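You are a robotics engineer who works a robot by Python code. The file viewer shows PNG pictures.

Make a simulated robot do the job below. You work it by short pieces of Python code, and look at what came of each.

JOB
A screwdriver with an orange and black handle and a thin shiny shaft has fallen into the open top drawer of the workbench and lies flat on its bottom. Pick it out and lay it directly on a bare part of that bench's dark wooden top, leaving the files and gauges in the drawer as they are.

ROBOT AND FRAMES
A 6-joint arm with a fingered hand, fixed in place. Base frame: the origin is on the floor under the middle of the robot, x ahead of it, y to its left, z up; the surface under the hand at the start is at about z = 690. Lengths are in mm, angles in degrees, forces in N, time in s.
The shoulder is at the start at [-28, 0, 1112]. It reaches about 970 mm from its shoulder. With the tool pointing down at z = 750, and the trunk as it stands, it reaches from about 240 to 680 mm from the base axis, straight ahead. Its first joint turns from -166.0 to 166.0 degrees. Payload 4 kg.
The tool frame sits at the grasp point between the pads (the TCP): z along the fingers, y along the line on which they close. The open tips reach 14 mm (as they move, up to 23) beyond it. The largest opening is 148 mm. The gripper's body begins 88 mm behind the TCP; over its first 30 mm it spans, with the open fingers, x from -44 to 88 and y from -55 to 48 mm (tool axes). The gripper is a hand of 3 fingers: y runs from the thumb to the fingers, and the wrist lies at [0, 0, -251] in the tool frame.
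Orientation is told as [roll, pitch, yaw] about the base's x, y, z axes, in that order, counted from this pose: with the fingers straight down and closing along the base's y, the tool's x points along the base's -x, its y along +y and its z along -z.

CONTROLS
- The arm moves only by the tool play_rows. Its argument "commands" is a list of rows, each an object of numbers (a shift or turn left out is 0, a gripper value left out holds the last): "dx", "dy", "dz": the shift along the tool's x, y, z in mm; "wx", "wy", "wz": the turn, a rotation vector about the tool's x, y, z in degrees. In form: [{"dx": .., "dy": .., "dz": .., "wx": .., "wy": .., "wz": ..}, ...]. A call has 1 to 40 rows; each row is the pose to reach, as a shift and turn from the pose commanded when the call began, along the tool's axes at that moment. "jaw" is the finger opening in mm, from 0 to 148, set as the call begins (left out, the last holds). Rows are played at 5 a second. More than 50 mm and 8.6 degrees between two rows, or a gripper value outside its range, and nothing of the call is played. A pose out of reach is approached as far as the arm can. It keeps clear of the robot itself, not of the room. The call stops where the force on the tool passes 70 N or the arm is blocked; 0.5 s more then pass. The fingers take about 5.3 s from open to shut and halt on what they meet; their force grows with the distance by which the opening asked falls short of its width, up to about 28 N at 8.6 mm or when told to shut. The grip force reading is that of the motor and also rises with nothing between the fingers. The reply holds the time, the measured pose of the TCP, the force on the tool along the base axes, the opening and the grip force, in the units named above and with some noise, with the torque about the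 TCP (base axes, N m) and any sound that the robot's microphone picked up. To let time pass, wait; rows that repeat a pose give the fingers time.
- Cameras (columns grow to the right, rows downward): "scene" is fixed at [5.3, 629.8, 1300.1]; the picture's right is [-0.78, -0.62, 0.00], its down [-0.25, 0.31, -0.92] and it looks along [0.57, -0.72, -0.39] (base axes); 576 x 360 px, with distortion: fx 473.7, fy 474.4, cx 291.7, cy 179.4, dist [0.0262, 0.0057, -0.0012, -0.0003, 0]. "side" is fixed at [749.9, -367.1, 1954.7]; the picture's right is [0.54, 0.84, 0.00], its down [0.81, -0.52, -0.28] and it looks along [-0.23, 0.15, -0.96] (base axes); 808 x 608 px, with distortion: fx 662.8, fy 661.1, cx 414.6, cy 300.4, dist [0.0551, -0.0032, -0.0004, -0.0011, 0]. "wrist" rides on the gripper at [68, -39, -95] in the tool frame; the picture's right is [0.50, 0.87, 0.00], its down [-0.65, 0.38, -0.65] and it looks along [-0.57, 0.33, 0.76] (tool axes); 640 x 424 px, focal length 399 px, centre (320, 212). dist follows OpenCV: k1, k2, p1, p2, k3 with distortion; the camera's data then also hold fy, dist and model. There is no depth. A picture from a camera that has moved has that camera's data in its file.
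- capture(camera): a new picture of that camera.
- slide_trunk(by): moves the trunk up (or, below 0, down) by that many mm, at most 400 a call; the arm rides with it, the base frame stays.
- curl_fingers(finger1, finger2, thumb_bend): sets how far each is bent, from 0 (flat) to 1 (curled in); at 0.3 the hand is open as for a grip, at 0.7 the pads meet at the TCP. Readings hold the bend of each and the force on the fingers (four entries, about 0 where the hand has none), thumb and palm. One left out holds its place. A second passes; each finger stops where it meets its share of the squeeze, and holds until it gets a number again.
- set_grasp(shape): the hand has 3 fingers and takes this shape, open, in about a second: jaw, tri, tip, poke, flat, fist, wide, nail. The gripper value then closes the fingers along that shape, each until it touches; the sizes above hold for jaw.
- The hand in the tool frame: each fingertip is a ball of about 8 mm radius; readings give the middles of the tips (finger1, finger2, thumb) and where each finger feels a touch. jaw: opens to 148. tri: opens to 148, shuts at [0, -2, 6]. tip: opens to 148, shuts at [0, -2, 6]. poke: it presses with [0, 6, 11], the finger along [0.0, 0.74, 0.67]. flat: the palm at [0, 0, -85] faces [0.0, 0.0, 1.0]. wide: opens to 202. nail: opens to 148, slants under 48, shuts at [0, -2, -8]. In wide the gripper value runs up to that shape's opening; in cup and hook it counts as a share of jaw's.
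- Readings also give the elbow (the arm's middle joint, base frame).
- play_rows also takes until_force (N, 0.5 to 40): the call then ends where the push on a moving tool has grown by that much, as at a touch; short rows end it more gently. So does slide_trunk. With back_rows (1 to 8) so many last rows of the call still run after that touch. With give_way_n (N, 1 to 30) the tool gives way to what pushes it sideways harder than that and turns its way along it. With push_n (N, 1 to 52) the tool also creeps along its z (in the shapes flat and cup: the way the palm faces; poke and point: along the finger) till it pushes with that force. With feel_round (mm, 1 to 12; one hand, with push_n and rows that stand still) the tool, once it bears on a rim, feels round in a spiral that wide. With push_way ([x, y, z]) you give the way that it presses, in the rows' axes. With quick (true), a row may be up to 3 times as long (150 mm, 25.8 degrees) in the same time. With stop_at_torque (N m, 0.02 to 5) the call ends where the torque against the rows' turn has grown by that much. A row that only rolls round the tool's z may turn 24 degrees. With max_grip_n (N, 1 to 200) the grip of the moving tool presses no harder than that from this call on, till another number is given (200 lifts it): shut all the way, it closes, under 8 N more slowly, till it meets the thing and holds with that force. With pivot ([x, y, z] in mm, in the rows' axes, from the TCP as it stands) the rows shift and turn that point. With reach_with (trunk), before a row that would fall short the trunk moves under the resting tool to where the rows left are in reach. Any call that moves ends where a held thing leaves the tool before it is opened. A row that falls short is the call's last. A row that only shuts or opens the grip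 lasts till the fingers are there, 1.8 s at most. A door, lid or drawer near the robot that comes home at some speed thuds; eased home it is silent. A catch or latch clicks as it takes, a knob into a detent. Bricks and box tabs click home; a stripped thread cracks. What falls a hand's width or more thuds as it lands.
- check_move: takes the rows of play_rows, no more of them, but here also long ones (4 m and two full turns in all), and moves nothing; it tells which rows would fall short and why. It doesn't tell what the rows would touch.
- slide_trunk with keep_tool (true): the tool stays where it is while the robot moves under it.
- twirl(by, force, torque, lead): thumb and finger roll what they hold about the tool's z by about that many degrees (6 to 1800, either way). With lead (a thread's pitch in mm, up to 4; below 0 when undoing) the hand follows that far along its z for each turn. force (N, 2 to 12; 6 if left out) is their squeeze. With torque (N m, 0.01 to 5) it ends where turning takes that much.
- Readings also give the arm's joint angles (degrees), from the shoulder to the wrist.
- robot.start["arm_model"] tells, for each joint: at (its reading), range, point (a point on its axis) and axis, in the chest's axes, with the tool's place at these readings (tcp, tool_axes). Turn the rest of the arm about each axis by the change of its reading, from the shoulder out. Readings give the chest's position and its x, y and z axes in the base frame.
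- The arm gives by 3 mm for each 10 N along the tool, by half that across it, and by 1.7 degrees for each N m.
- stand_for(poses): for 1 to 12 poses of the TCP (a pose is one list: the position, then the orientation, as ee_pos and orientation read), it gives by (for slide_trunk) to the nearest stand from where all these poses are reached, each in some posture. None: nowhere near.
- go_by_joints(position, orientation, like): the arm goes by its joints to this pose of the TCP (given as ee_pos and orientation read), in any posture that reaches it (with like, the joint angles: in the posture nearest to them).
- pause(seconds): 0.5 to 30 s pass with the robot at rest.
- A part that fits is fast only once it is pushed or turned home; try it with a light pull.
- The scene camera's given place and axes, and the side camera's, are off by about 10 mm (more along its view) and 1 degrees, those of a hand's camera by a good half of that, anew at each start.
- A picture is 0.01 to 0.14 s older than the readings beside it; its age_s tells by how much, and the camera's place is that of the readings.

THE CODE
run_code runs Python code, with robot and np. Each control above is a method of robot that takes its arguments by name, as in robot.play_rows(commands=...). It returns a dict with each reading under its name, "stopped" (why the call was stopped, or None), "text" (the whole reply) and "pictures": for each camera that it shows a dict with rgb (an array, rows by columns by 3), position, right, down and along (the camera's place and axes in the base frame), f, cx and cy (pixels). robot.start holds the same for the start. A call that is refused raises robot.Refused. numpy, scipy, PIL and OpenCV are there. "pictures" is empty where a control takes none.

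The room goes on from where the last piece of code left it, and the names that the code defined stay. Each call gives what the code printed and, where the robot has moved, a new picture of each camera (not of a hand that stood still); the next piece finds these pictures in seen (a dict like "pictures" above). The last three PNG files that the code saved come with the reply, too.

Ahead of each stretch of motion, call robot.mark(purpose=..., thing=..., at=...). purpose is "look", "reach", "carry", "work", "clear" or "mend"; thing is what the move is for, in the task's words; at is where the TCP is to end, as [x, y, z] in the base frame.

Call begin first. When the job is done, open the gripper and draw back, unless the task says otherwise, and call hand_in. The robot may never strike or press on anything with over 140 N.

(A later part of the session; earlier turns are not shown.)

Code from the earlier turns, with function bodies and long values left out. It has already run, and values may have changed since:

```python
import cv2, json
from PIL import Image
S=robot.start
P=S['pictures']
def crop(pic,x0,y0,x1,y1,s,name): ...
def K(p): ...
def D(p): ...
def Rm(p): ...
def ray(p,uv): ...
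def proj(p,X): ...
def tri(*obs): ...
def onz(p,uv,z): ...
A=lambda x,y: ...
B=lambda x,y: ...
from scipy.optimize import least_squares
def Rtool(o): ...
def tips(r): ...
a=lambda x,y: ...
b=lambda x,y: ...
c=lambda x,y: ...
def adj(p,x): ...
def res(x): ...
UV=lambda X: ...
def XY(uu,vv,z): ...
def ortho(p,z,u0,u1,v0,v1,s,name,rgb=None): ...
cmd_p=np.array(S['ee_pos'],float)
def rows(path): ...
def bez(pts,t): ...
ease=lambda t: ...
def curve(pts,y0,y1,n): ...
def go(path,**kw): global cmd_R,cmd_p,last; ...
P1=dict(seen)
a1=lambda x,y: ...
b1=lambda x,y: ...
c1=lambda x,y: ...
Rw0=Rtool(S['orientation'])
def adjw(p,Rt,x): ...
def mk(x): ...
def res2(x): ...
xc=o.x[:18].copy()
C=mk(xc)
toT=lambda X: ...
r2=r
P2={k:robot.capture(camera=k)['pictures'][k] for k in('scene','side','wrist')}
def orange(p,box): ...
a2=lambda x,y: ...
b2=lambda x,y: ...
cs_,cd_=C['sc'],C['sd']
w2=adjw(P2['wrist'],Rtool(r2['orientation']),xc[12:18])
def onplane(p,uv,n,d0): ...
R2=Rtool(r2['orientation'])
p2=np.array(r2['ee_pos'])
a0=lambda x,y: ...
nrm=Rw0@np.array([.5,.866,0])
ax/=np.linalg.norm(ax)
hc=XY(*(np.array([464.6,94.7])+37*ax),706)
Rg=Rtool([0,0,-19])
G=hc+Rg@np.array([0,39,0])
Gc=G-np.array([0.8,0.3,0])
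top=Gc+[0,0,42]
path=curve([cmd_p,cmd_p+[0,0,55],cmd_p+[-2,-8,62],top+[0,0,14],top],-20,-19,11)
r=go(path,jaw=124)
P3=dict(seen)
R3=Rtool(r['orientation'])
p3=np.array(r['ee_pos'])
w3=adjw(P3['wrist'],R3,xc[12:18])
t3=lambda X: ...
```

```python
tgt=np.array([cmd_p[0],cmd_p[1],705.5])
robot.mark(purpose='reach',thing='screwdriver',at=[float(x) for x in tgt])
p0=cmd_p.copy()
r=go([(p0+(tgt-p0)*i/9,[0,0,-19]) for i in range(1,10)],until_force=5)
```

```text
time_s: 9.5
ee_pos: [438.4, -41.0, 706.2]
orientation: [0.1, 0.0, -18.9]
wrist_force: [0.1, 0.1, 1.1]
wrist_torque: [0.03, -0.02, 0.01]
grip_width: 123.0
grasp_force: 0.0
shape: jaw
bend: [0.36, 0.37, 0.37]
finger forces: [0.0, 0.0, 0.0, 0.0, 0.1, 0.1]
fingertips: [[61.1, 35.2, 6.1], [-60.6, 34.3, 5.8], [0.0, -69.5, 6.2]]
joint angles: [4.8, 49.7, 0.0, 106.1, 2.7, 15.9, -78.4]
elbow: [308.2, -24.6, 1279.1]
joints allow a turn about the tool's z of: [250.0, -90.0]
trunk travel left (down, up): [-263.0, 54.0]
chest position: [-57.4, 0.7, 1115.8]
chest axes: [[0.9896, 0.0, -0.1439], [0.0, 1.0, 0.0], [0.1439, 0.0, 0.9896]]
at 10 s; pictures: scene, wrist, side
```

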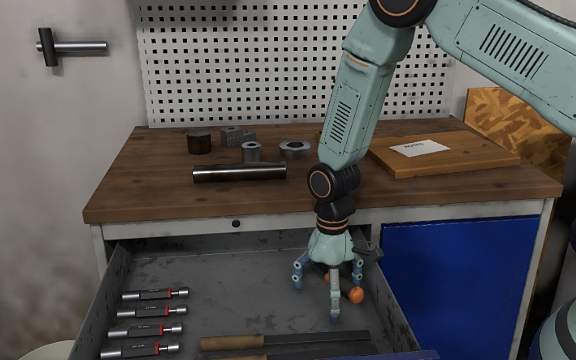

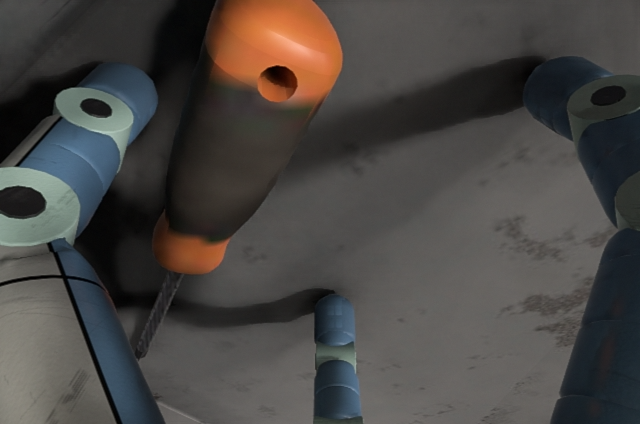

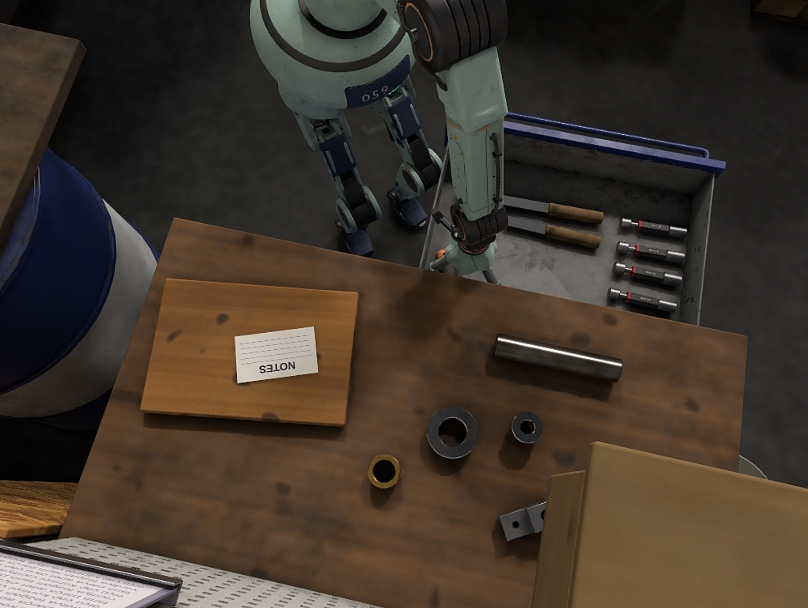

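```python
robot.mark(purpose='reach',thing='screwdriver',at=[float(x) for x in cmd_p])
r=go([(cmd_p,[0,0,-19])]*7,jaw=0,max_grip_n=16)
```

```text
time_s: 15.3
ee_pos: [438.3, -40.9, 706.3]
orientation: [0.1, 0.0, -18.9]
wrist_force: [-0.4, 1.3, 0.9]
mean force: [-0.03, 0.07, -0.02]
wrist_torque: [0.01, -0.01, -0.01]
grip_width: 37.3
grasp_force: 16.0
shape: jaw
bend: [0.68, 0.73, 0.54]
finger forces: [0.0, 18.0, 0.1, 0.1, 16.9, 0.0]
fingertips: [[13.5, 7.8, 1.5], [0.9, 6.1, 3.5], [0.2, -34.9, 5.0]]
touch: [-, [0.5, 1.8, 1.6], [0.0, -31.4, 1.8]]
joint angles: [4.8, 49.7, 0.0, 106.2, 2.7, 15.9, -78.5]
elbow: [308.2, -24.6, 1279.1]
joints allow a turn about the tool's z of: [250.0, -90.0]
trunk travel left (down, up): [-263.0, 54.0]
chest position: [-57.5, 0.7, 1115.8]
chest axes: [[0.9896, 0.0, -0.1439], [0.0, 1.0, 0.0], [0.1439, 0.0, 0.9896]]
at 15 s; pictures: scene, wrist, side
```

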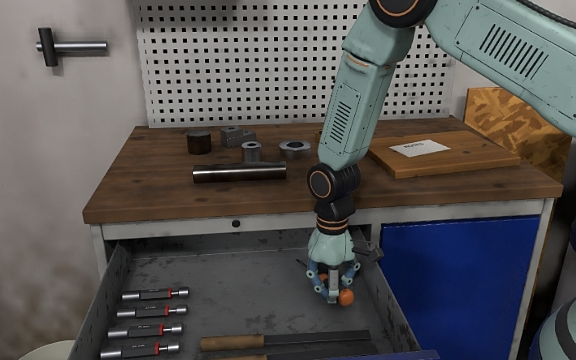

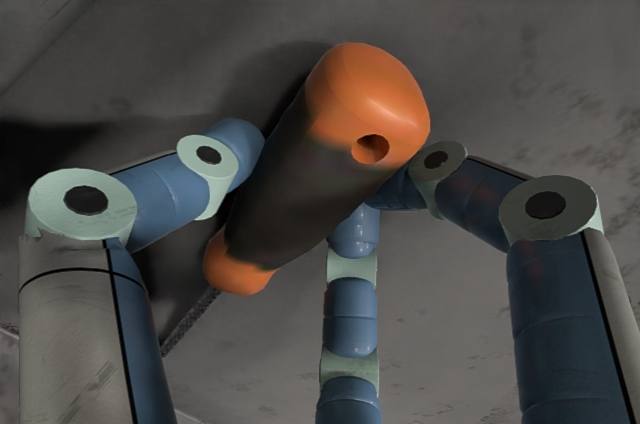

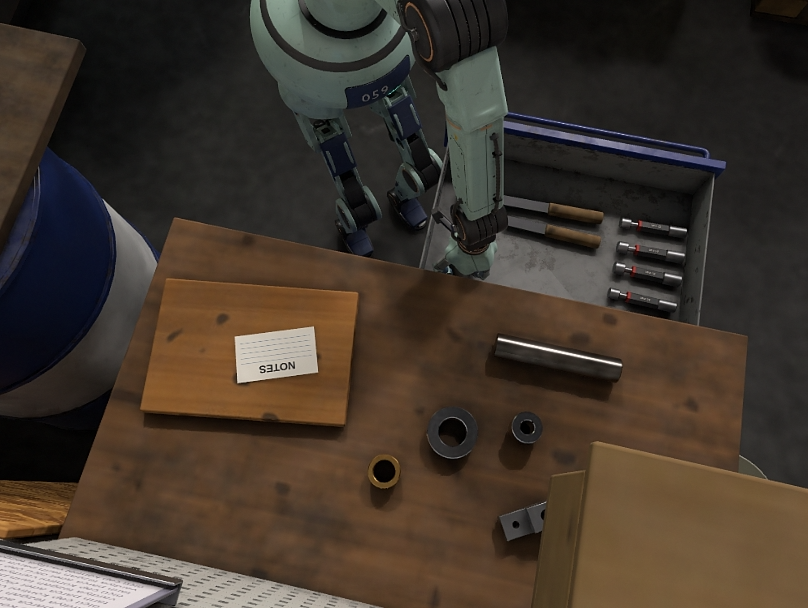

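```python
P4=dict(seen);r4=r
uv0=UV(cmd_p)
L1=XY(uv0[0]+3,uv0[1]+18,742)
robot.mark(purpose='carry',thing='screwdriver',at=[float(x) for x in L1])
r=go(curve([cmd_p,cmd_p+[0,0,24],L1],-19,-19,6))
P5={k:robot.capture(camera=k)['pictures'][k] for k in('scene','side','wrist')}
crop(P5['scene'],270,190,420,330,7,'a.png')
crop(P4['scene'],270,190,420,330,7,'b.png')
```

```text
time_s: 16.9
ee_pos: [428.8, -25.9, 743.6]
orientation: [0.1, 0.0, -18.9]
wrist_force: [0.6, 1.0, -1.2]
wrist_torque: [0.02, 0.01, 0.0]
grip_width: 36.9
grasp_force: 15.2
shape: jaw
bend: [0.69, 0.73, 0.54]
finger forces: [0.0, 18.2, 0.0, 0.0, 17.2, 0.0]
fingertips: [[13.5, 7.8, 1.5], [0.2, 5.0, 2.5], [-0.2, -36.1, 5.0]]
touch: [-, [0.6, 1.0, 2.0], [0.2, -32.0, 3.0]]
joint angles: [3.2, 43.8, 0.0, 110.7, 1.8, 17.3, -75.9]
elbow: [289.6, -17.7, 1310.8]
joints allow a turn about the tool's z of: [250.0, -90.0]
trunk travel left (down, up): [-263.0, 54.0]
chest position: [-57.4, 0.7, 1115.8]
chest axes: [[0.9896, 0.0, -0.1439], [0.0, 1.0, 0.0], [0.1439, 0.0, 0.9896]]
at 17 s; pictures: scene, wrist, side, a.png, b.png
```

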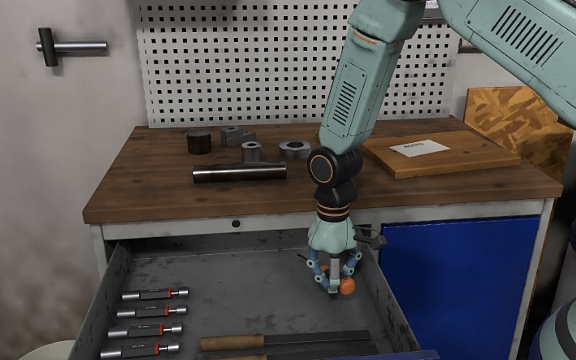

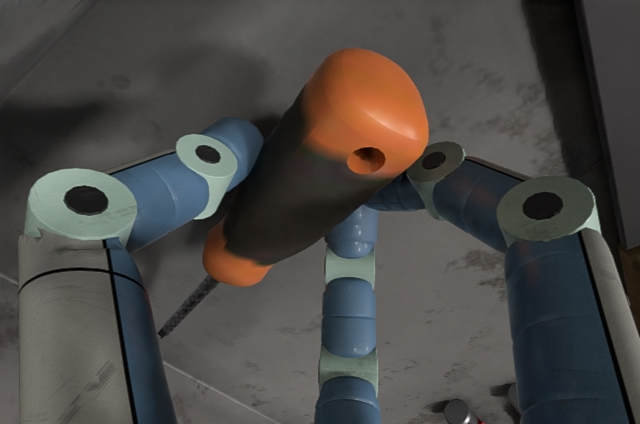

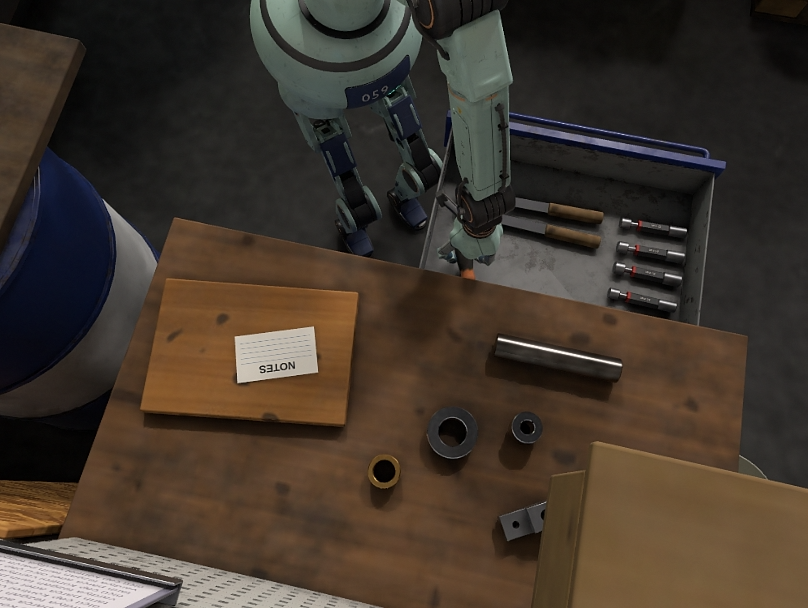

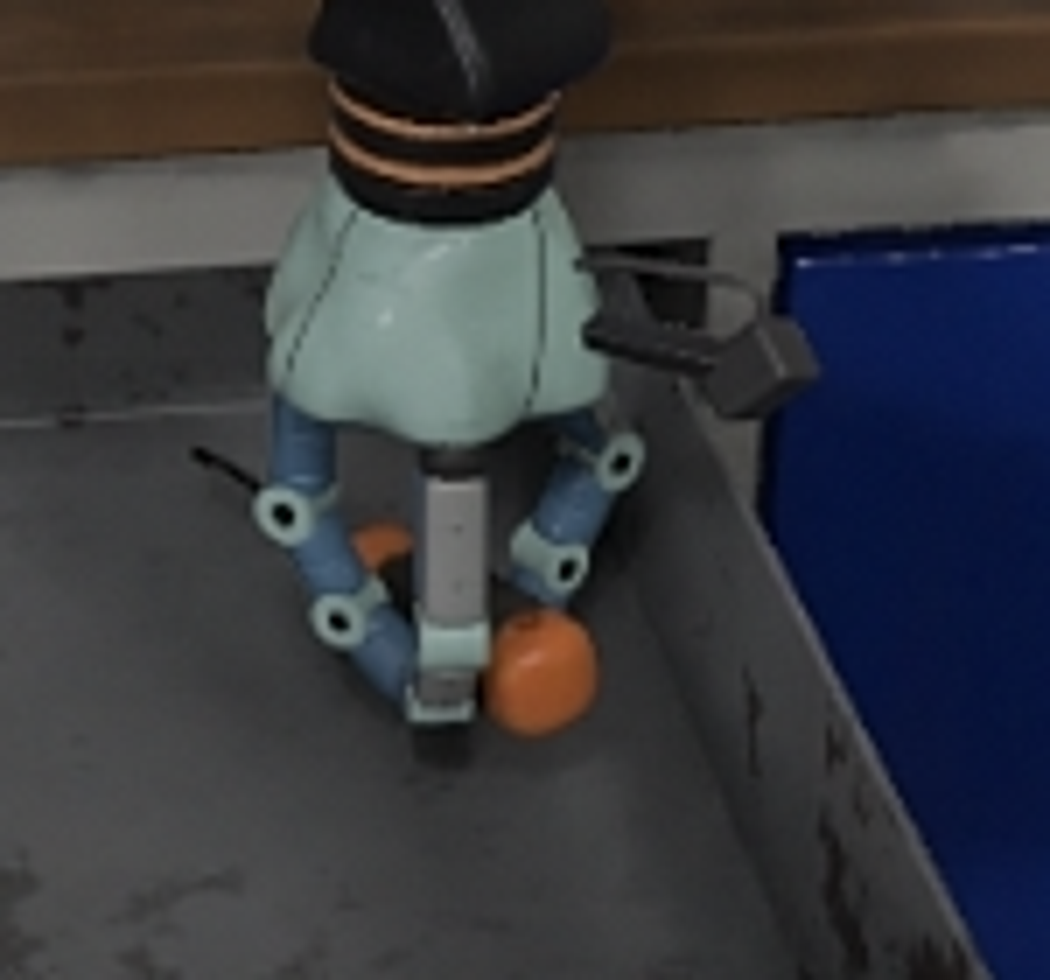

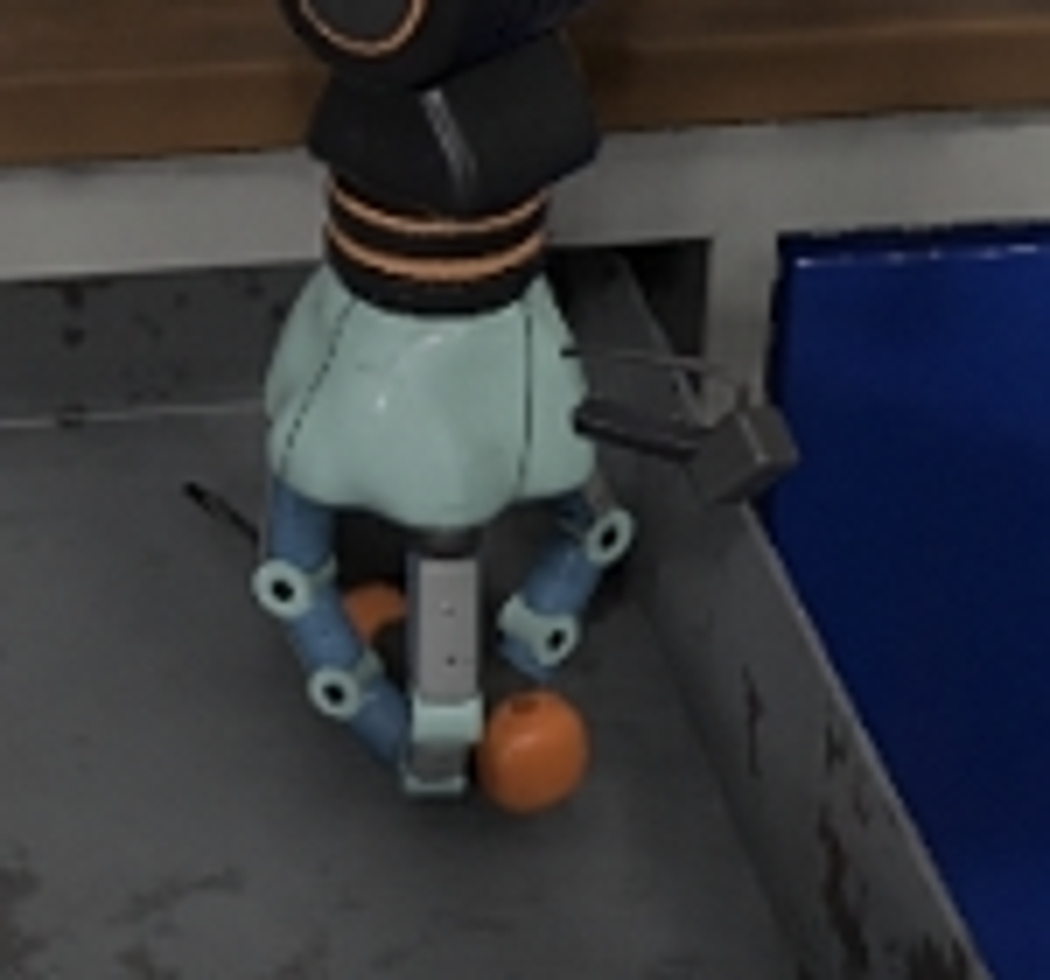

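```python
r5=r
a3=lambda x,y:(270+x/7-.5,190+y/7-.5)
def inhand(rr,PP,obs):
    Rr=Rtool(rr['orientation']);pp=np.array(rr['ee_pos']);w=adjw(PP['wrist'],Rr,xc[12:18])
    cm={'w':w,'sc':cs_,'sd':cd_}
    def pts(x):
        d=np.array([-np.cos(x[3])*np.cos(x[4]),np.sin(x[3])*np.cos(x[4]),np.sin(x[4])]);return x[:3],d
    def rs(x):
        c_,d=pts(x);out=[]
        for k,s,uv,sg in obs: out+=list((proj(cm[k],pp+Rr@(c_+s*d))[0]-uv)/sg)
        return out
    o=least_squares(rs,[0,-15,0,0,.1]);c_,d=pts(o.x)
    tipw=pp+Rr@(c_+152*d)
    print('centre',c_.round(1),'yaw,dip',np.degrees(o.x[3:]).round(1),'tip',(c_+152*d).round(1),UV(tipw),'res',np.abs(o.fun).max().round(1));return c_,d
inhand(r4,P4,[('w',-37,(367,110),5),('w',41,(240,259),3),('sc',-37,a3(533,750),1),('sc',152,a3(188,488),1)])
c5,d5=inhand(r5,P5,[('w',-37,(366,114),5),('w',41,(238,251),3),('sc',-37,a3(541,672),1),('sc',152,a3(195,453),1),('sd',41,(467,273),1.5)])
w6=robot.capture(camera='wrist');print(w6.get('time_s'))
for pp in(P4['wrist'],P5['wrist'],seen['wrist'],w6['pictures']['wrist']):print(orange(pp,(150,0,500,330)))
```

```text
centre [ -3.8 -13.8  -2.1] yaw,dip [-2.6  6.3] tip [-154.7  -20.6   14.7] [564.1 -69.  691.5] res 1.1
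centre [ -2.  -15.8  -2.9] yaw,dip [-3.1 10.8] tip [-151.1  -23.9   25.6] [563.5 -49.8 718. ] res 2.4
None
[(array([370.6, 104.5]), 9644), (array([238.5, 275.8]), 1515)]
[(array([366.9, 112.4]), 10820), (array([233.1, 267.9]), 1507)]
[(array([368.4, 112.7]), 10490), (array([234.8, 269. ]), 1380)]
[(array([367.6, 112.6]), 10700), (array([233.8, 268.4]), 1455)]
at 17 s; pictures: none, as the robot has not moved
```

```python
L2=XY(510,165,965)
path=curve([cmd_p,XY(522,205,760),XY(520,215,830),XY(516,195,945),L2],-19,-27,18)
for p,o_ in path: print(UV(p),'tip',UV(p+Rtool(o_)@(c5+152*d5)))
ck=robot.check_move(commands=rows(path));print(ck['text'])
if 'every row is in reach' in ck['text']:
    robot.mark(purpose='carry',thing='screwdriver',at=[float(x) for x in L2])
    r=go(path)
```

```text
[518.3 100.2 742.6] tip [562.7 -46.2 717. ]
[518.6 109.4 744.5] tip [562.5 -37.1 718.9]
[519.1 123.3 748.2] tip [562.2 -23.4 722.6]
[519.5 139.9 754.6] tip [561.6  -7.2 729. ]
[519.9 156.9 764.5] tip [560.7   9.5 738.9]
[520.  172.3 778.5] tip [559.4  24.5 752.9]
[519.9 184.6 796.9] tip [557.7  36.4 771.3]
[519.5 192.9 819.2] tip [555.5  44.2 793.6]
[518.8 197.  844.2] tip [552.9  47.9 818.6]
[517.8 197.3 870.3] tip [550.1  47.8 844.7]
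[516.6 194.6 895.4] tip [547.2  44.7 869.8]
[515.2 189.8 917.6] tip [544.2  39.6 892. ]
[513.9 184.  935.6] tip [541.4  33.6 910. ]
[512.6 178.1 948.7] tip [538.8  27.4 923.1]
[511.6 172.7 957.2] tip [536.7  21.9 931.7]
[510.7 168.6 962.1] tip [535.1  17.6 936.5]
[510.2 165.9 964.4] tip [534.   14.8 938.8]
[510. 165. 965.] tip [533.7  13.9 939.4]
every row is in reach
fingertips at the last pose, as now bent (base frame): [[367.0, 30.0, 965.0], [378.0, 21.0, 963.0], [359.0, -15.0, 961.0]]
time_s: 20.8
ee_pos: [376.4, 16.1, 966.1]
orientation: [-0.1, 0.2, -27.1]
wrist_force: [0.3, 0.2, -0.8]
wrist_torque: [0.04, 0.04, -0.02]
grip_width: 36.9
grasp_force: 16.3
shape: jaw
bend: [0.69, 0.73, 0.54]
finger forces: [0.0, 18.1, 0.1, 0.0, 17.2, 0.1]
fingertips: [[11.8, 7.5, 1.7], [0.2, 5.0, 2.5], [-0.2, -36.1, 5.0]]
touch: [-, [1.3, 1.2, 2.2], [0.1, -32.3, 3.2]]
joint angles: [-2.4, 9.9, 0.0, 121.8, -0.5, 40.4, -60.1]
elbow: [123.3, 3.8, 1456.1]
joints allow a turn about the tool's z of: [230.0, -110.0]
trunk travel left (down, up): [-263.0, 54.0]
chest position: [-57.5, 0.7, 1115.8]
chest axes: [[0.9896, 0.0, -0.1439], [0.0, 1.0, 0.0], [0.1439, 0.0, 0.9896]]
at 21 s; pictures: scene, wrist, side
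```

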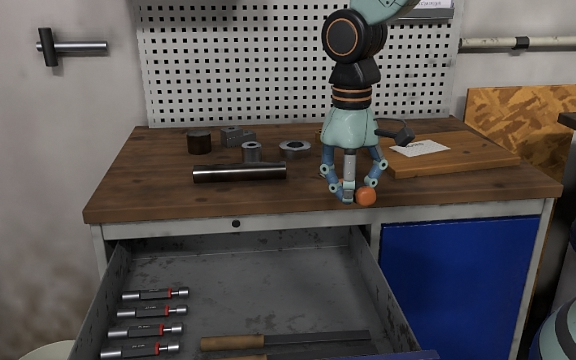

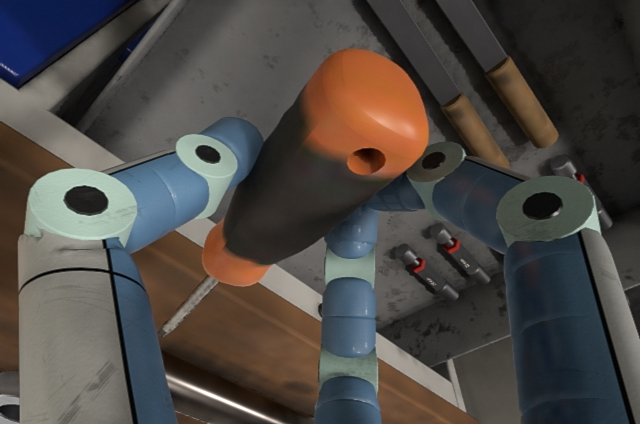

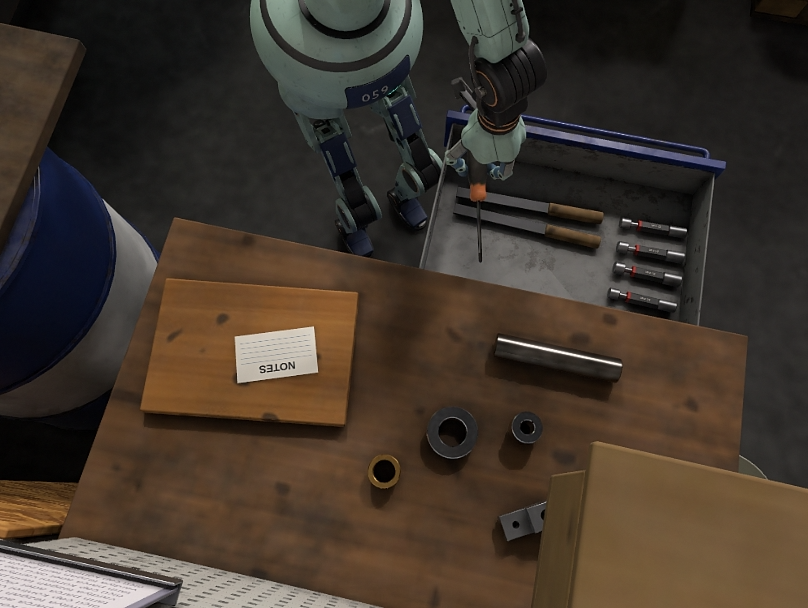

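```python
L3=XY(458,-110,912)
n=15
path=[(bez([cmd_p,XY(480,20,972),XY(458,-110,965),L3],ease(i/n)),[0,-5*ease(i/n),-27-15*ease(i/n)]) for i in range(1,n+1)]
for p,o_ in path: print(UV(p),'tip',UV(p+Rtool(o_)@(c5+152*d5)))
ck=robot.check_move(commands=rows(path));print(ck['text'])
if 'every row is in reach' in ck['text']:
    robot.mark(purpose='carry',thing='screwdriver',at=[float(x) for x in L3])
    r=go(path)
```

```text
[509.  160.3 965.2] tip [532.3   9.1 939.8]
[506.2 146.3 965.8] tip [528.2  -5.2 940.8]
[501.6 124.  966.6] tip [521.6 -27.9 942.3]
[495.8  94.8 967.2] tip [513.1 -57.5 943.8]
[489.2  60.9 967.1] tip [503.1 -92.  944.8]
[482.3  24.8 965.9] tip [ 492.5 -128.5  944.9]
[475.8 -10.4 963.1] tip [ 481.8 -164.1  943.4]
[470.  -42.1 958.4] tip [ 471.8 -196.1  940.1]
[465.3 -68.2 951.8] tip [ 463.1 -222.3  934.9]
[461.9 -87.4 943.6] tip [ 455.8 -241.6  928. ]
[459.7 -99.8 934.7] tip [ 450.3 -253.9  920.1]
[ 458.6 -106.5  926. ] tip [ 446.3 -260.5  912.3]
[ 458.1 -109.3  918.6] tip [ 443.7 -263.1  905.7]
[ 458.  -110.   913.7] tip [ 442.3 -263.7  901.2]
[ 458. -110.  912.] tip [ 441.9 -263.7  899.7]
every row is in reach
fingertips at the last pose, as now bent (base frame): [[530.0, -200.0, 911.0], [537.0, -211.0, 910.0], [510.0, -241.0, 908.0]]
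time_s: 24.2
ee_pos: [533.7, -213.7, 911.8]
orientation: [0.0, -4.9, -41.7]
wrist_force: [0.1, -0.4, -1.5]
wrist_torque: [0.05, 0.01, -0.02]
grip_width: 36.9
grasp_force: 15.9
shape: jaw
bend: [0.69, 0.73, 0.54]
finger forces: [0.0, 18.1, 0.0, 0.0, 17.1, 0.1]
fingertips: [[11.8, 7.5, 1.7], [0.2, 5.0, 2.5], [-0.2, -36.1, 5.0]]
touch: [-, [1.5, 0.4, 2.3], [0.1, -31.8, 3.5]]
joint angles: [20.6, 36.8, 0.0, 84.9, 1.6, 46.0, -69.7]
elbow: [246.7, -87.5, 1351.5]
joints allow a turn about the tool's z of: [240.0, -100.0]
trunk travel left (down, up): [-263.0, 54.0]
chest position: [-57.4, 0.7, 1115.8]
chest axes: [[0.9896, 0.0, -0.1439], [0.0, 1.0, 0.0], [0.1439, 0.0, 0.9896]]
at 24 s; pictures: scene, wrist, side
```

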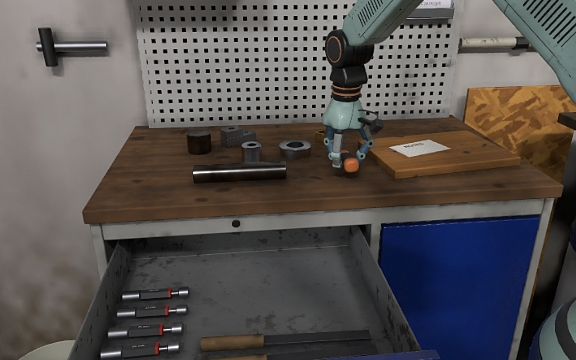

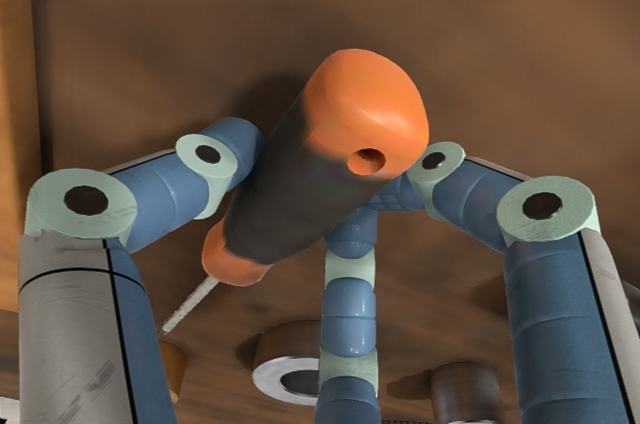

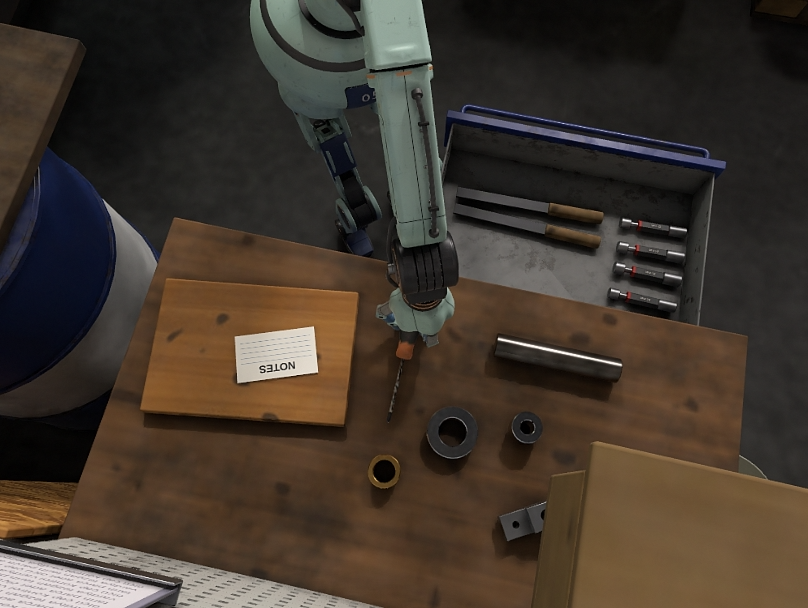

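```python
p0=cmd_p.copy()
robot.mark(purpose='carry',thing='screwdriver',at=[float(p0[0]),float(p0[1]),893.])
zs=[907,902,899,897,895.5,894,892.5,891,889.5,888,886.5]
r=go([([p0[0],p0[1],z],[0,-5,-42]) for z in zs],until_force=2.5)
print(r['stopped'])
```

```text
time_s: 26.2
ee_pos: [532.3, -212.5, 894.5]
orientation: [0.0, -4.9, -42.1]
wrist_force: [0.2, 0.2, -0.8]
wrist_torque: [-0.03, 0.01, 0.0]
grip_width: 36.9
grasp_force: 15.8
shape: jaw
bend: [0.69, 0.73, 0.54]
finger forces: [0.0, 18.0, 0.0, 0.0, 18.2, 0.0]
fingertips: [[11.8, 7.5, 1.7], [0.2, 5.0, 2.5], [-0.2, -36.1, 5.0]]
touch: [-, [0.7, 0.9, 2.0], [0.3, -31.7, 2.9]]
joint angles: [20.5, 38.4, 0.0, 85.2, 1.5, 44.1, -69.0]
elbow: [254.4, -94.1, 1345.0]
joints allow a turn about the tool's z of: [240.0, -100.0]
trunk travel left (down, up): [-263.0, 54.0]
chest position: [-57.5, 0.7, 1115.8]
chest axes: [[0.9896, 0.0, -0.1438], [0.0, 1.0, 0.0], [0.1438, 0.0, 0.9896]]
stopped in row 8: the force on the tool changed by as much as was asked; the commanded pose now lies on the row's line, as far along as the tool got
stopped in row 8: the force on the tool changed by as much as was asked; the commanded pose now lies on the row's line, as far along as the tool got
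at 26 s; pictures: scene, wrist, side
```

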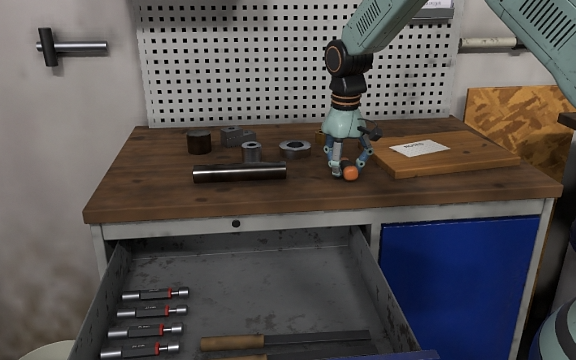

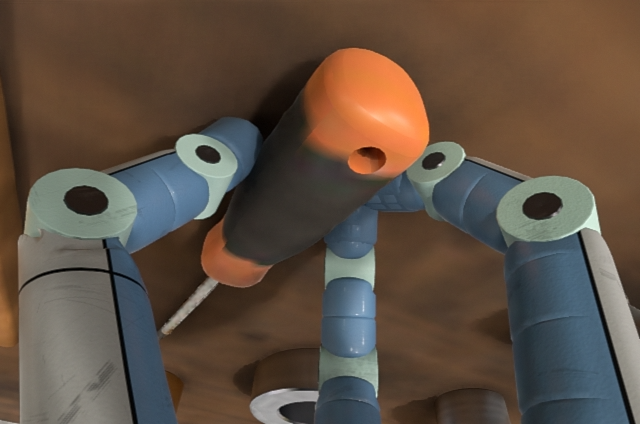

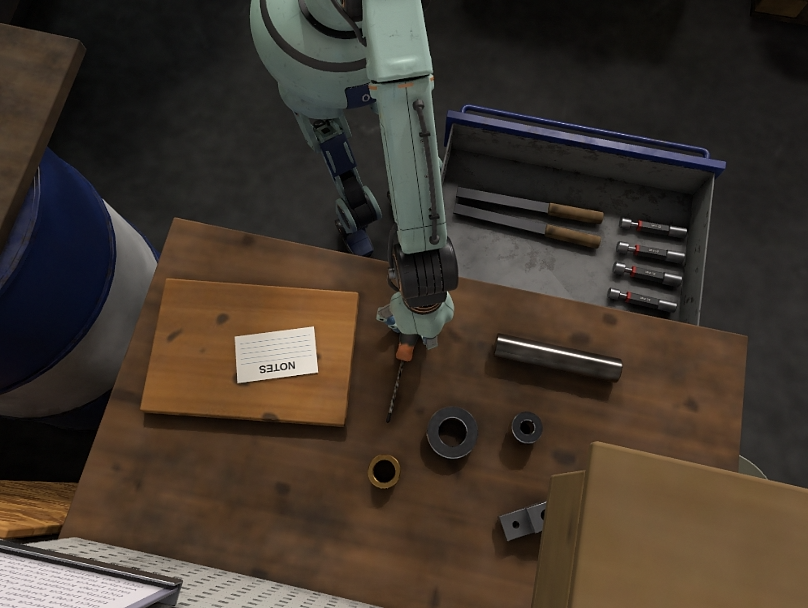

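```python
cmd_p=np.array([p0[0],p0[1],r['ee_pos'][2]]);q0=cmd_p.copy()
end=XY(462,-70,1030)
robot.mark(purpose='clear',thing='screwdriver',at=[float(x) for x in end])
r=go([(q0+[0,0,dz],[0,-5,-42]) for dz in(0.2,0.5,0.9,1.4,2,2.6,3.2,4)],jaw=84)
if r['grip_width']>72 and max(r['finger forces'])<1.5:
    r=go([(bez([cmd_p,cmd_p+[0,0,80],end],ease(i/8)),[0,-5,-42]) for i in range(1,9)])
```

```text
time_s: 29.1
ee_pos: [533.9, -213.8, 899.2]
orientation: [0.1, -4.8, -42.1]
wrist_force: [0.0, 0.4, 0.3]
wrist_torque: [0.06, 0.03, 0.02]
grip_width: 85.2
grasp_force: 0.1
shape: jaw
bend: [0.46, 0.47, 0.47]
finger forces: [0.4, 0.0, 0.0, 0.1, 0.0, 0.1]
fingertips: [[44.9, 26.6, 6.8], [-42.6, 24.8, 5.4], [0.1, -50.4, 5.7]]
touch: [[49.0, 22.2, 15.3], -, -]
joint angles: [20.5, 37.9, 0.0, 85.2, 1.7, 44.6, -69.2]
elbow: [250.6, -90.7, 1345.6]
joints allow a turn about the tool's z of: [240.0, -100.0]
trunk travel left (down, up): [-263.0, 54.0]
chest position: [-57.5, 0.7, 1115.8]
chest axes: [[0.9896, 0.0, -0.1439], [0.0, 1.0, 0.0], [0.1439, 0.0, 0.9896]]
time_s: 31.1
ee_pos: [508.8, -181.7, 1032.1]
orientation: [-0.1, -5.0, -42.2]
wrist_force: [-0.3, -0.2, -0.5]
wrist_torque: [0.02, -0.01, 0.04]
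grip_width: 83.8
grasp_force: 0.0
shape: jaw
bend: [0.47, 0.47, 0.47]
finger forces: [0.0, 0.1, 0.0, 0.0, 0.0, 0.0]
fingertips: [[43.3, 25.4, 5.7], [-42.6, 24.8, 5.4], [0.1, -50.4, 5.7]]
joint angles: [18.9, 23.0, 0.0, 87.9, 0.9, 56.7, -66.9]
elbow: [193.5, -59.6, 1415.5]
joints allow a turn about the tool's z of: [240.0, -100.0]
trunk travel left (down, up): [-263.0, 54.0]
chest position: [-57.5, 0.7, 1115.8]
chest axes: [[0.9896, 0.0, -0.1438], [0.0, 1.0, 0.0], [0.1438, 0.0, 0.9896]]
at 31 s; pictures: scene, wrist, side
```

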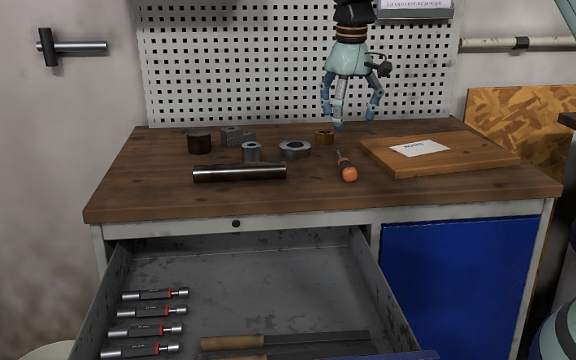

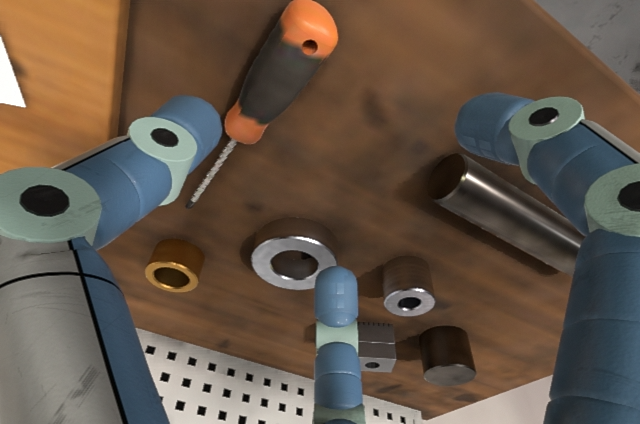

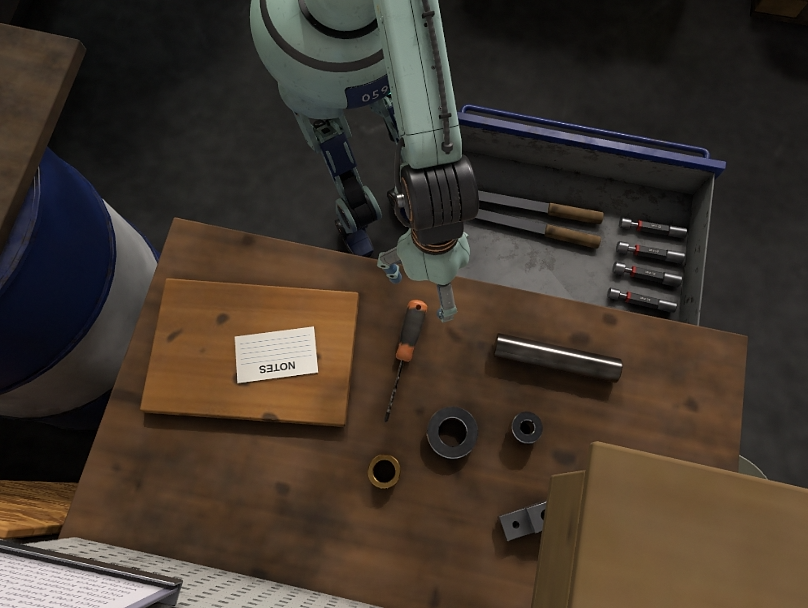

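```python
import time
time.sleep(2)
PF={k:robot.capture(camera=k)['pictures'][k] for k in('scene','side','wrist')}
for k,n in(('scene','a.png'),('side','b.png')):
    d=np.abs(np.asarray(PF[k]['rgb'],float)-np.asarray(P[k]['rgb'],float))
    Image.fromarray(np.clip(d*3,0,255).astype(np.uint8)).save(n)
Image.fromarray(np.hstack([np.asarray(seen['wrist']['rgb'])[:240,150:380],np.asarray(PF['wrist']['rgb'])[:240,150:380]]).astype(np.uint8)).resize((920,480)).save('c.png')
```

```text
at 31 s; pictures: a.png, b.png, c.png
```

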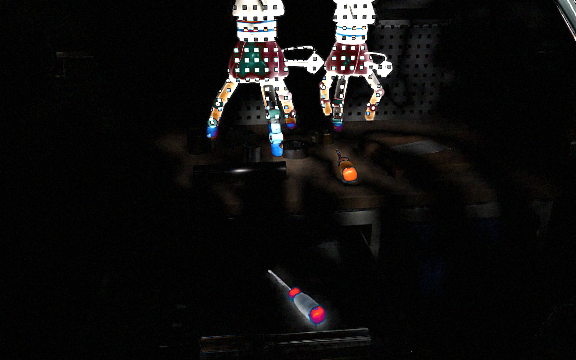

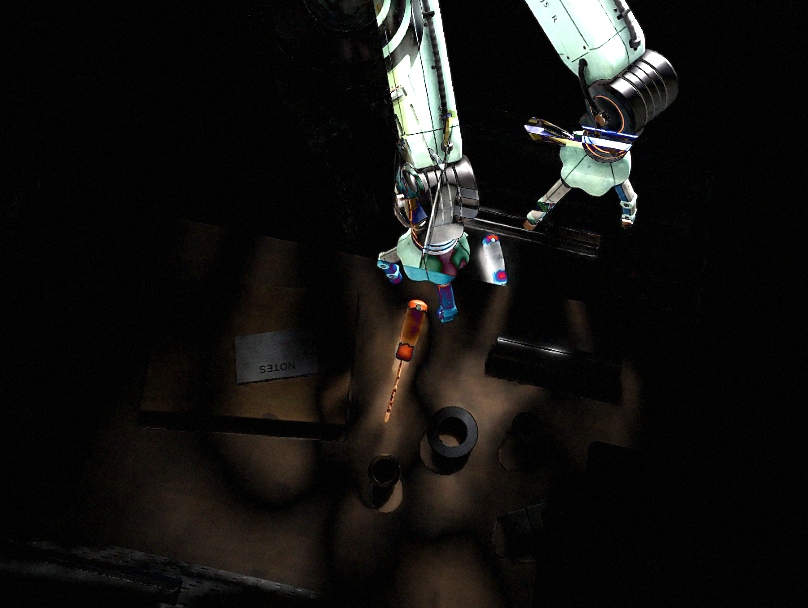

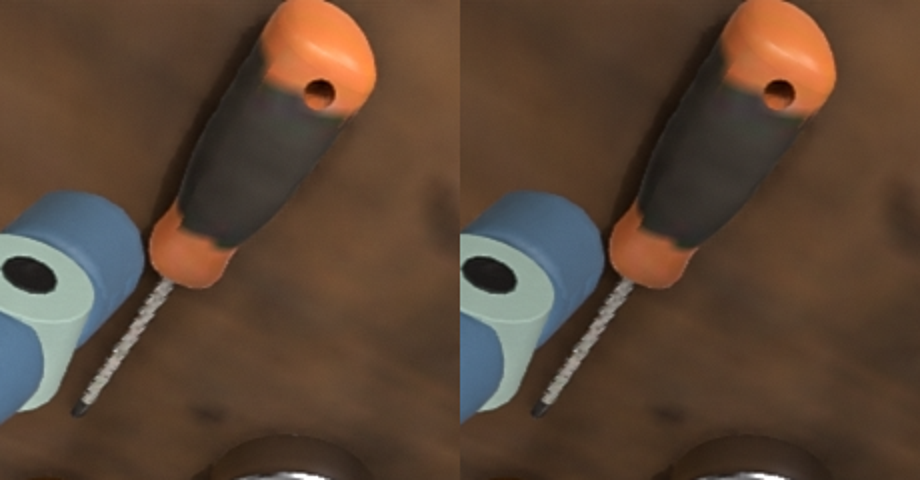

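```python
def g(p,box):
    x0,y0,x1,y1=box;return cv2.resize(np.asarray(p['rgb']).astype(np.uint8)[y0:y1,x0:x1],None,fx=8,fy=8,interpolation=cv2.INTER_CUBIC)
for nm,box in(('near file',(560,228,604,250)),('far file',(565,205,606,226)),('gauges',(612,240,690,292))):
    t=g(P['side'],box);out=[]
    for PP in(P1,P2,P3,P5,PF):
        s=g(PP['side'],(box[0]-4,box[1]-4,box[2]+4,box[3]+4))
        out.append(((np.array(cv2.minMaxLoc(cv2.matchTemplate(s,t,cv2.TM_CCOEFF_NORMED))[3])/8-4)*2.04).round(1).tolist())
    print(nm,'mm',out)
```

```text
near file mm [[0.0, 0.0], [0.0, 0.0], [0.0, 0.8], [0.0, 0.8], [0.0, 0.8]]
far file mm [[0.0, 0.0], [0.0, 0.0], [0.0, 0.0], [0.0, 0.0], [0.0, 0.0]]
gauges mm [[0.0, 0.0], [0.0, 0.0], [0.0, 0.0], [0.0, 0.0], [0.0, 0.0]]
at 31 s; pictures: none, as the robot has not moved
```

Request:
hand_in()

```text
Handed in.
```

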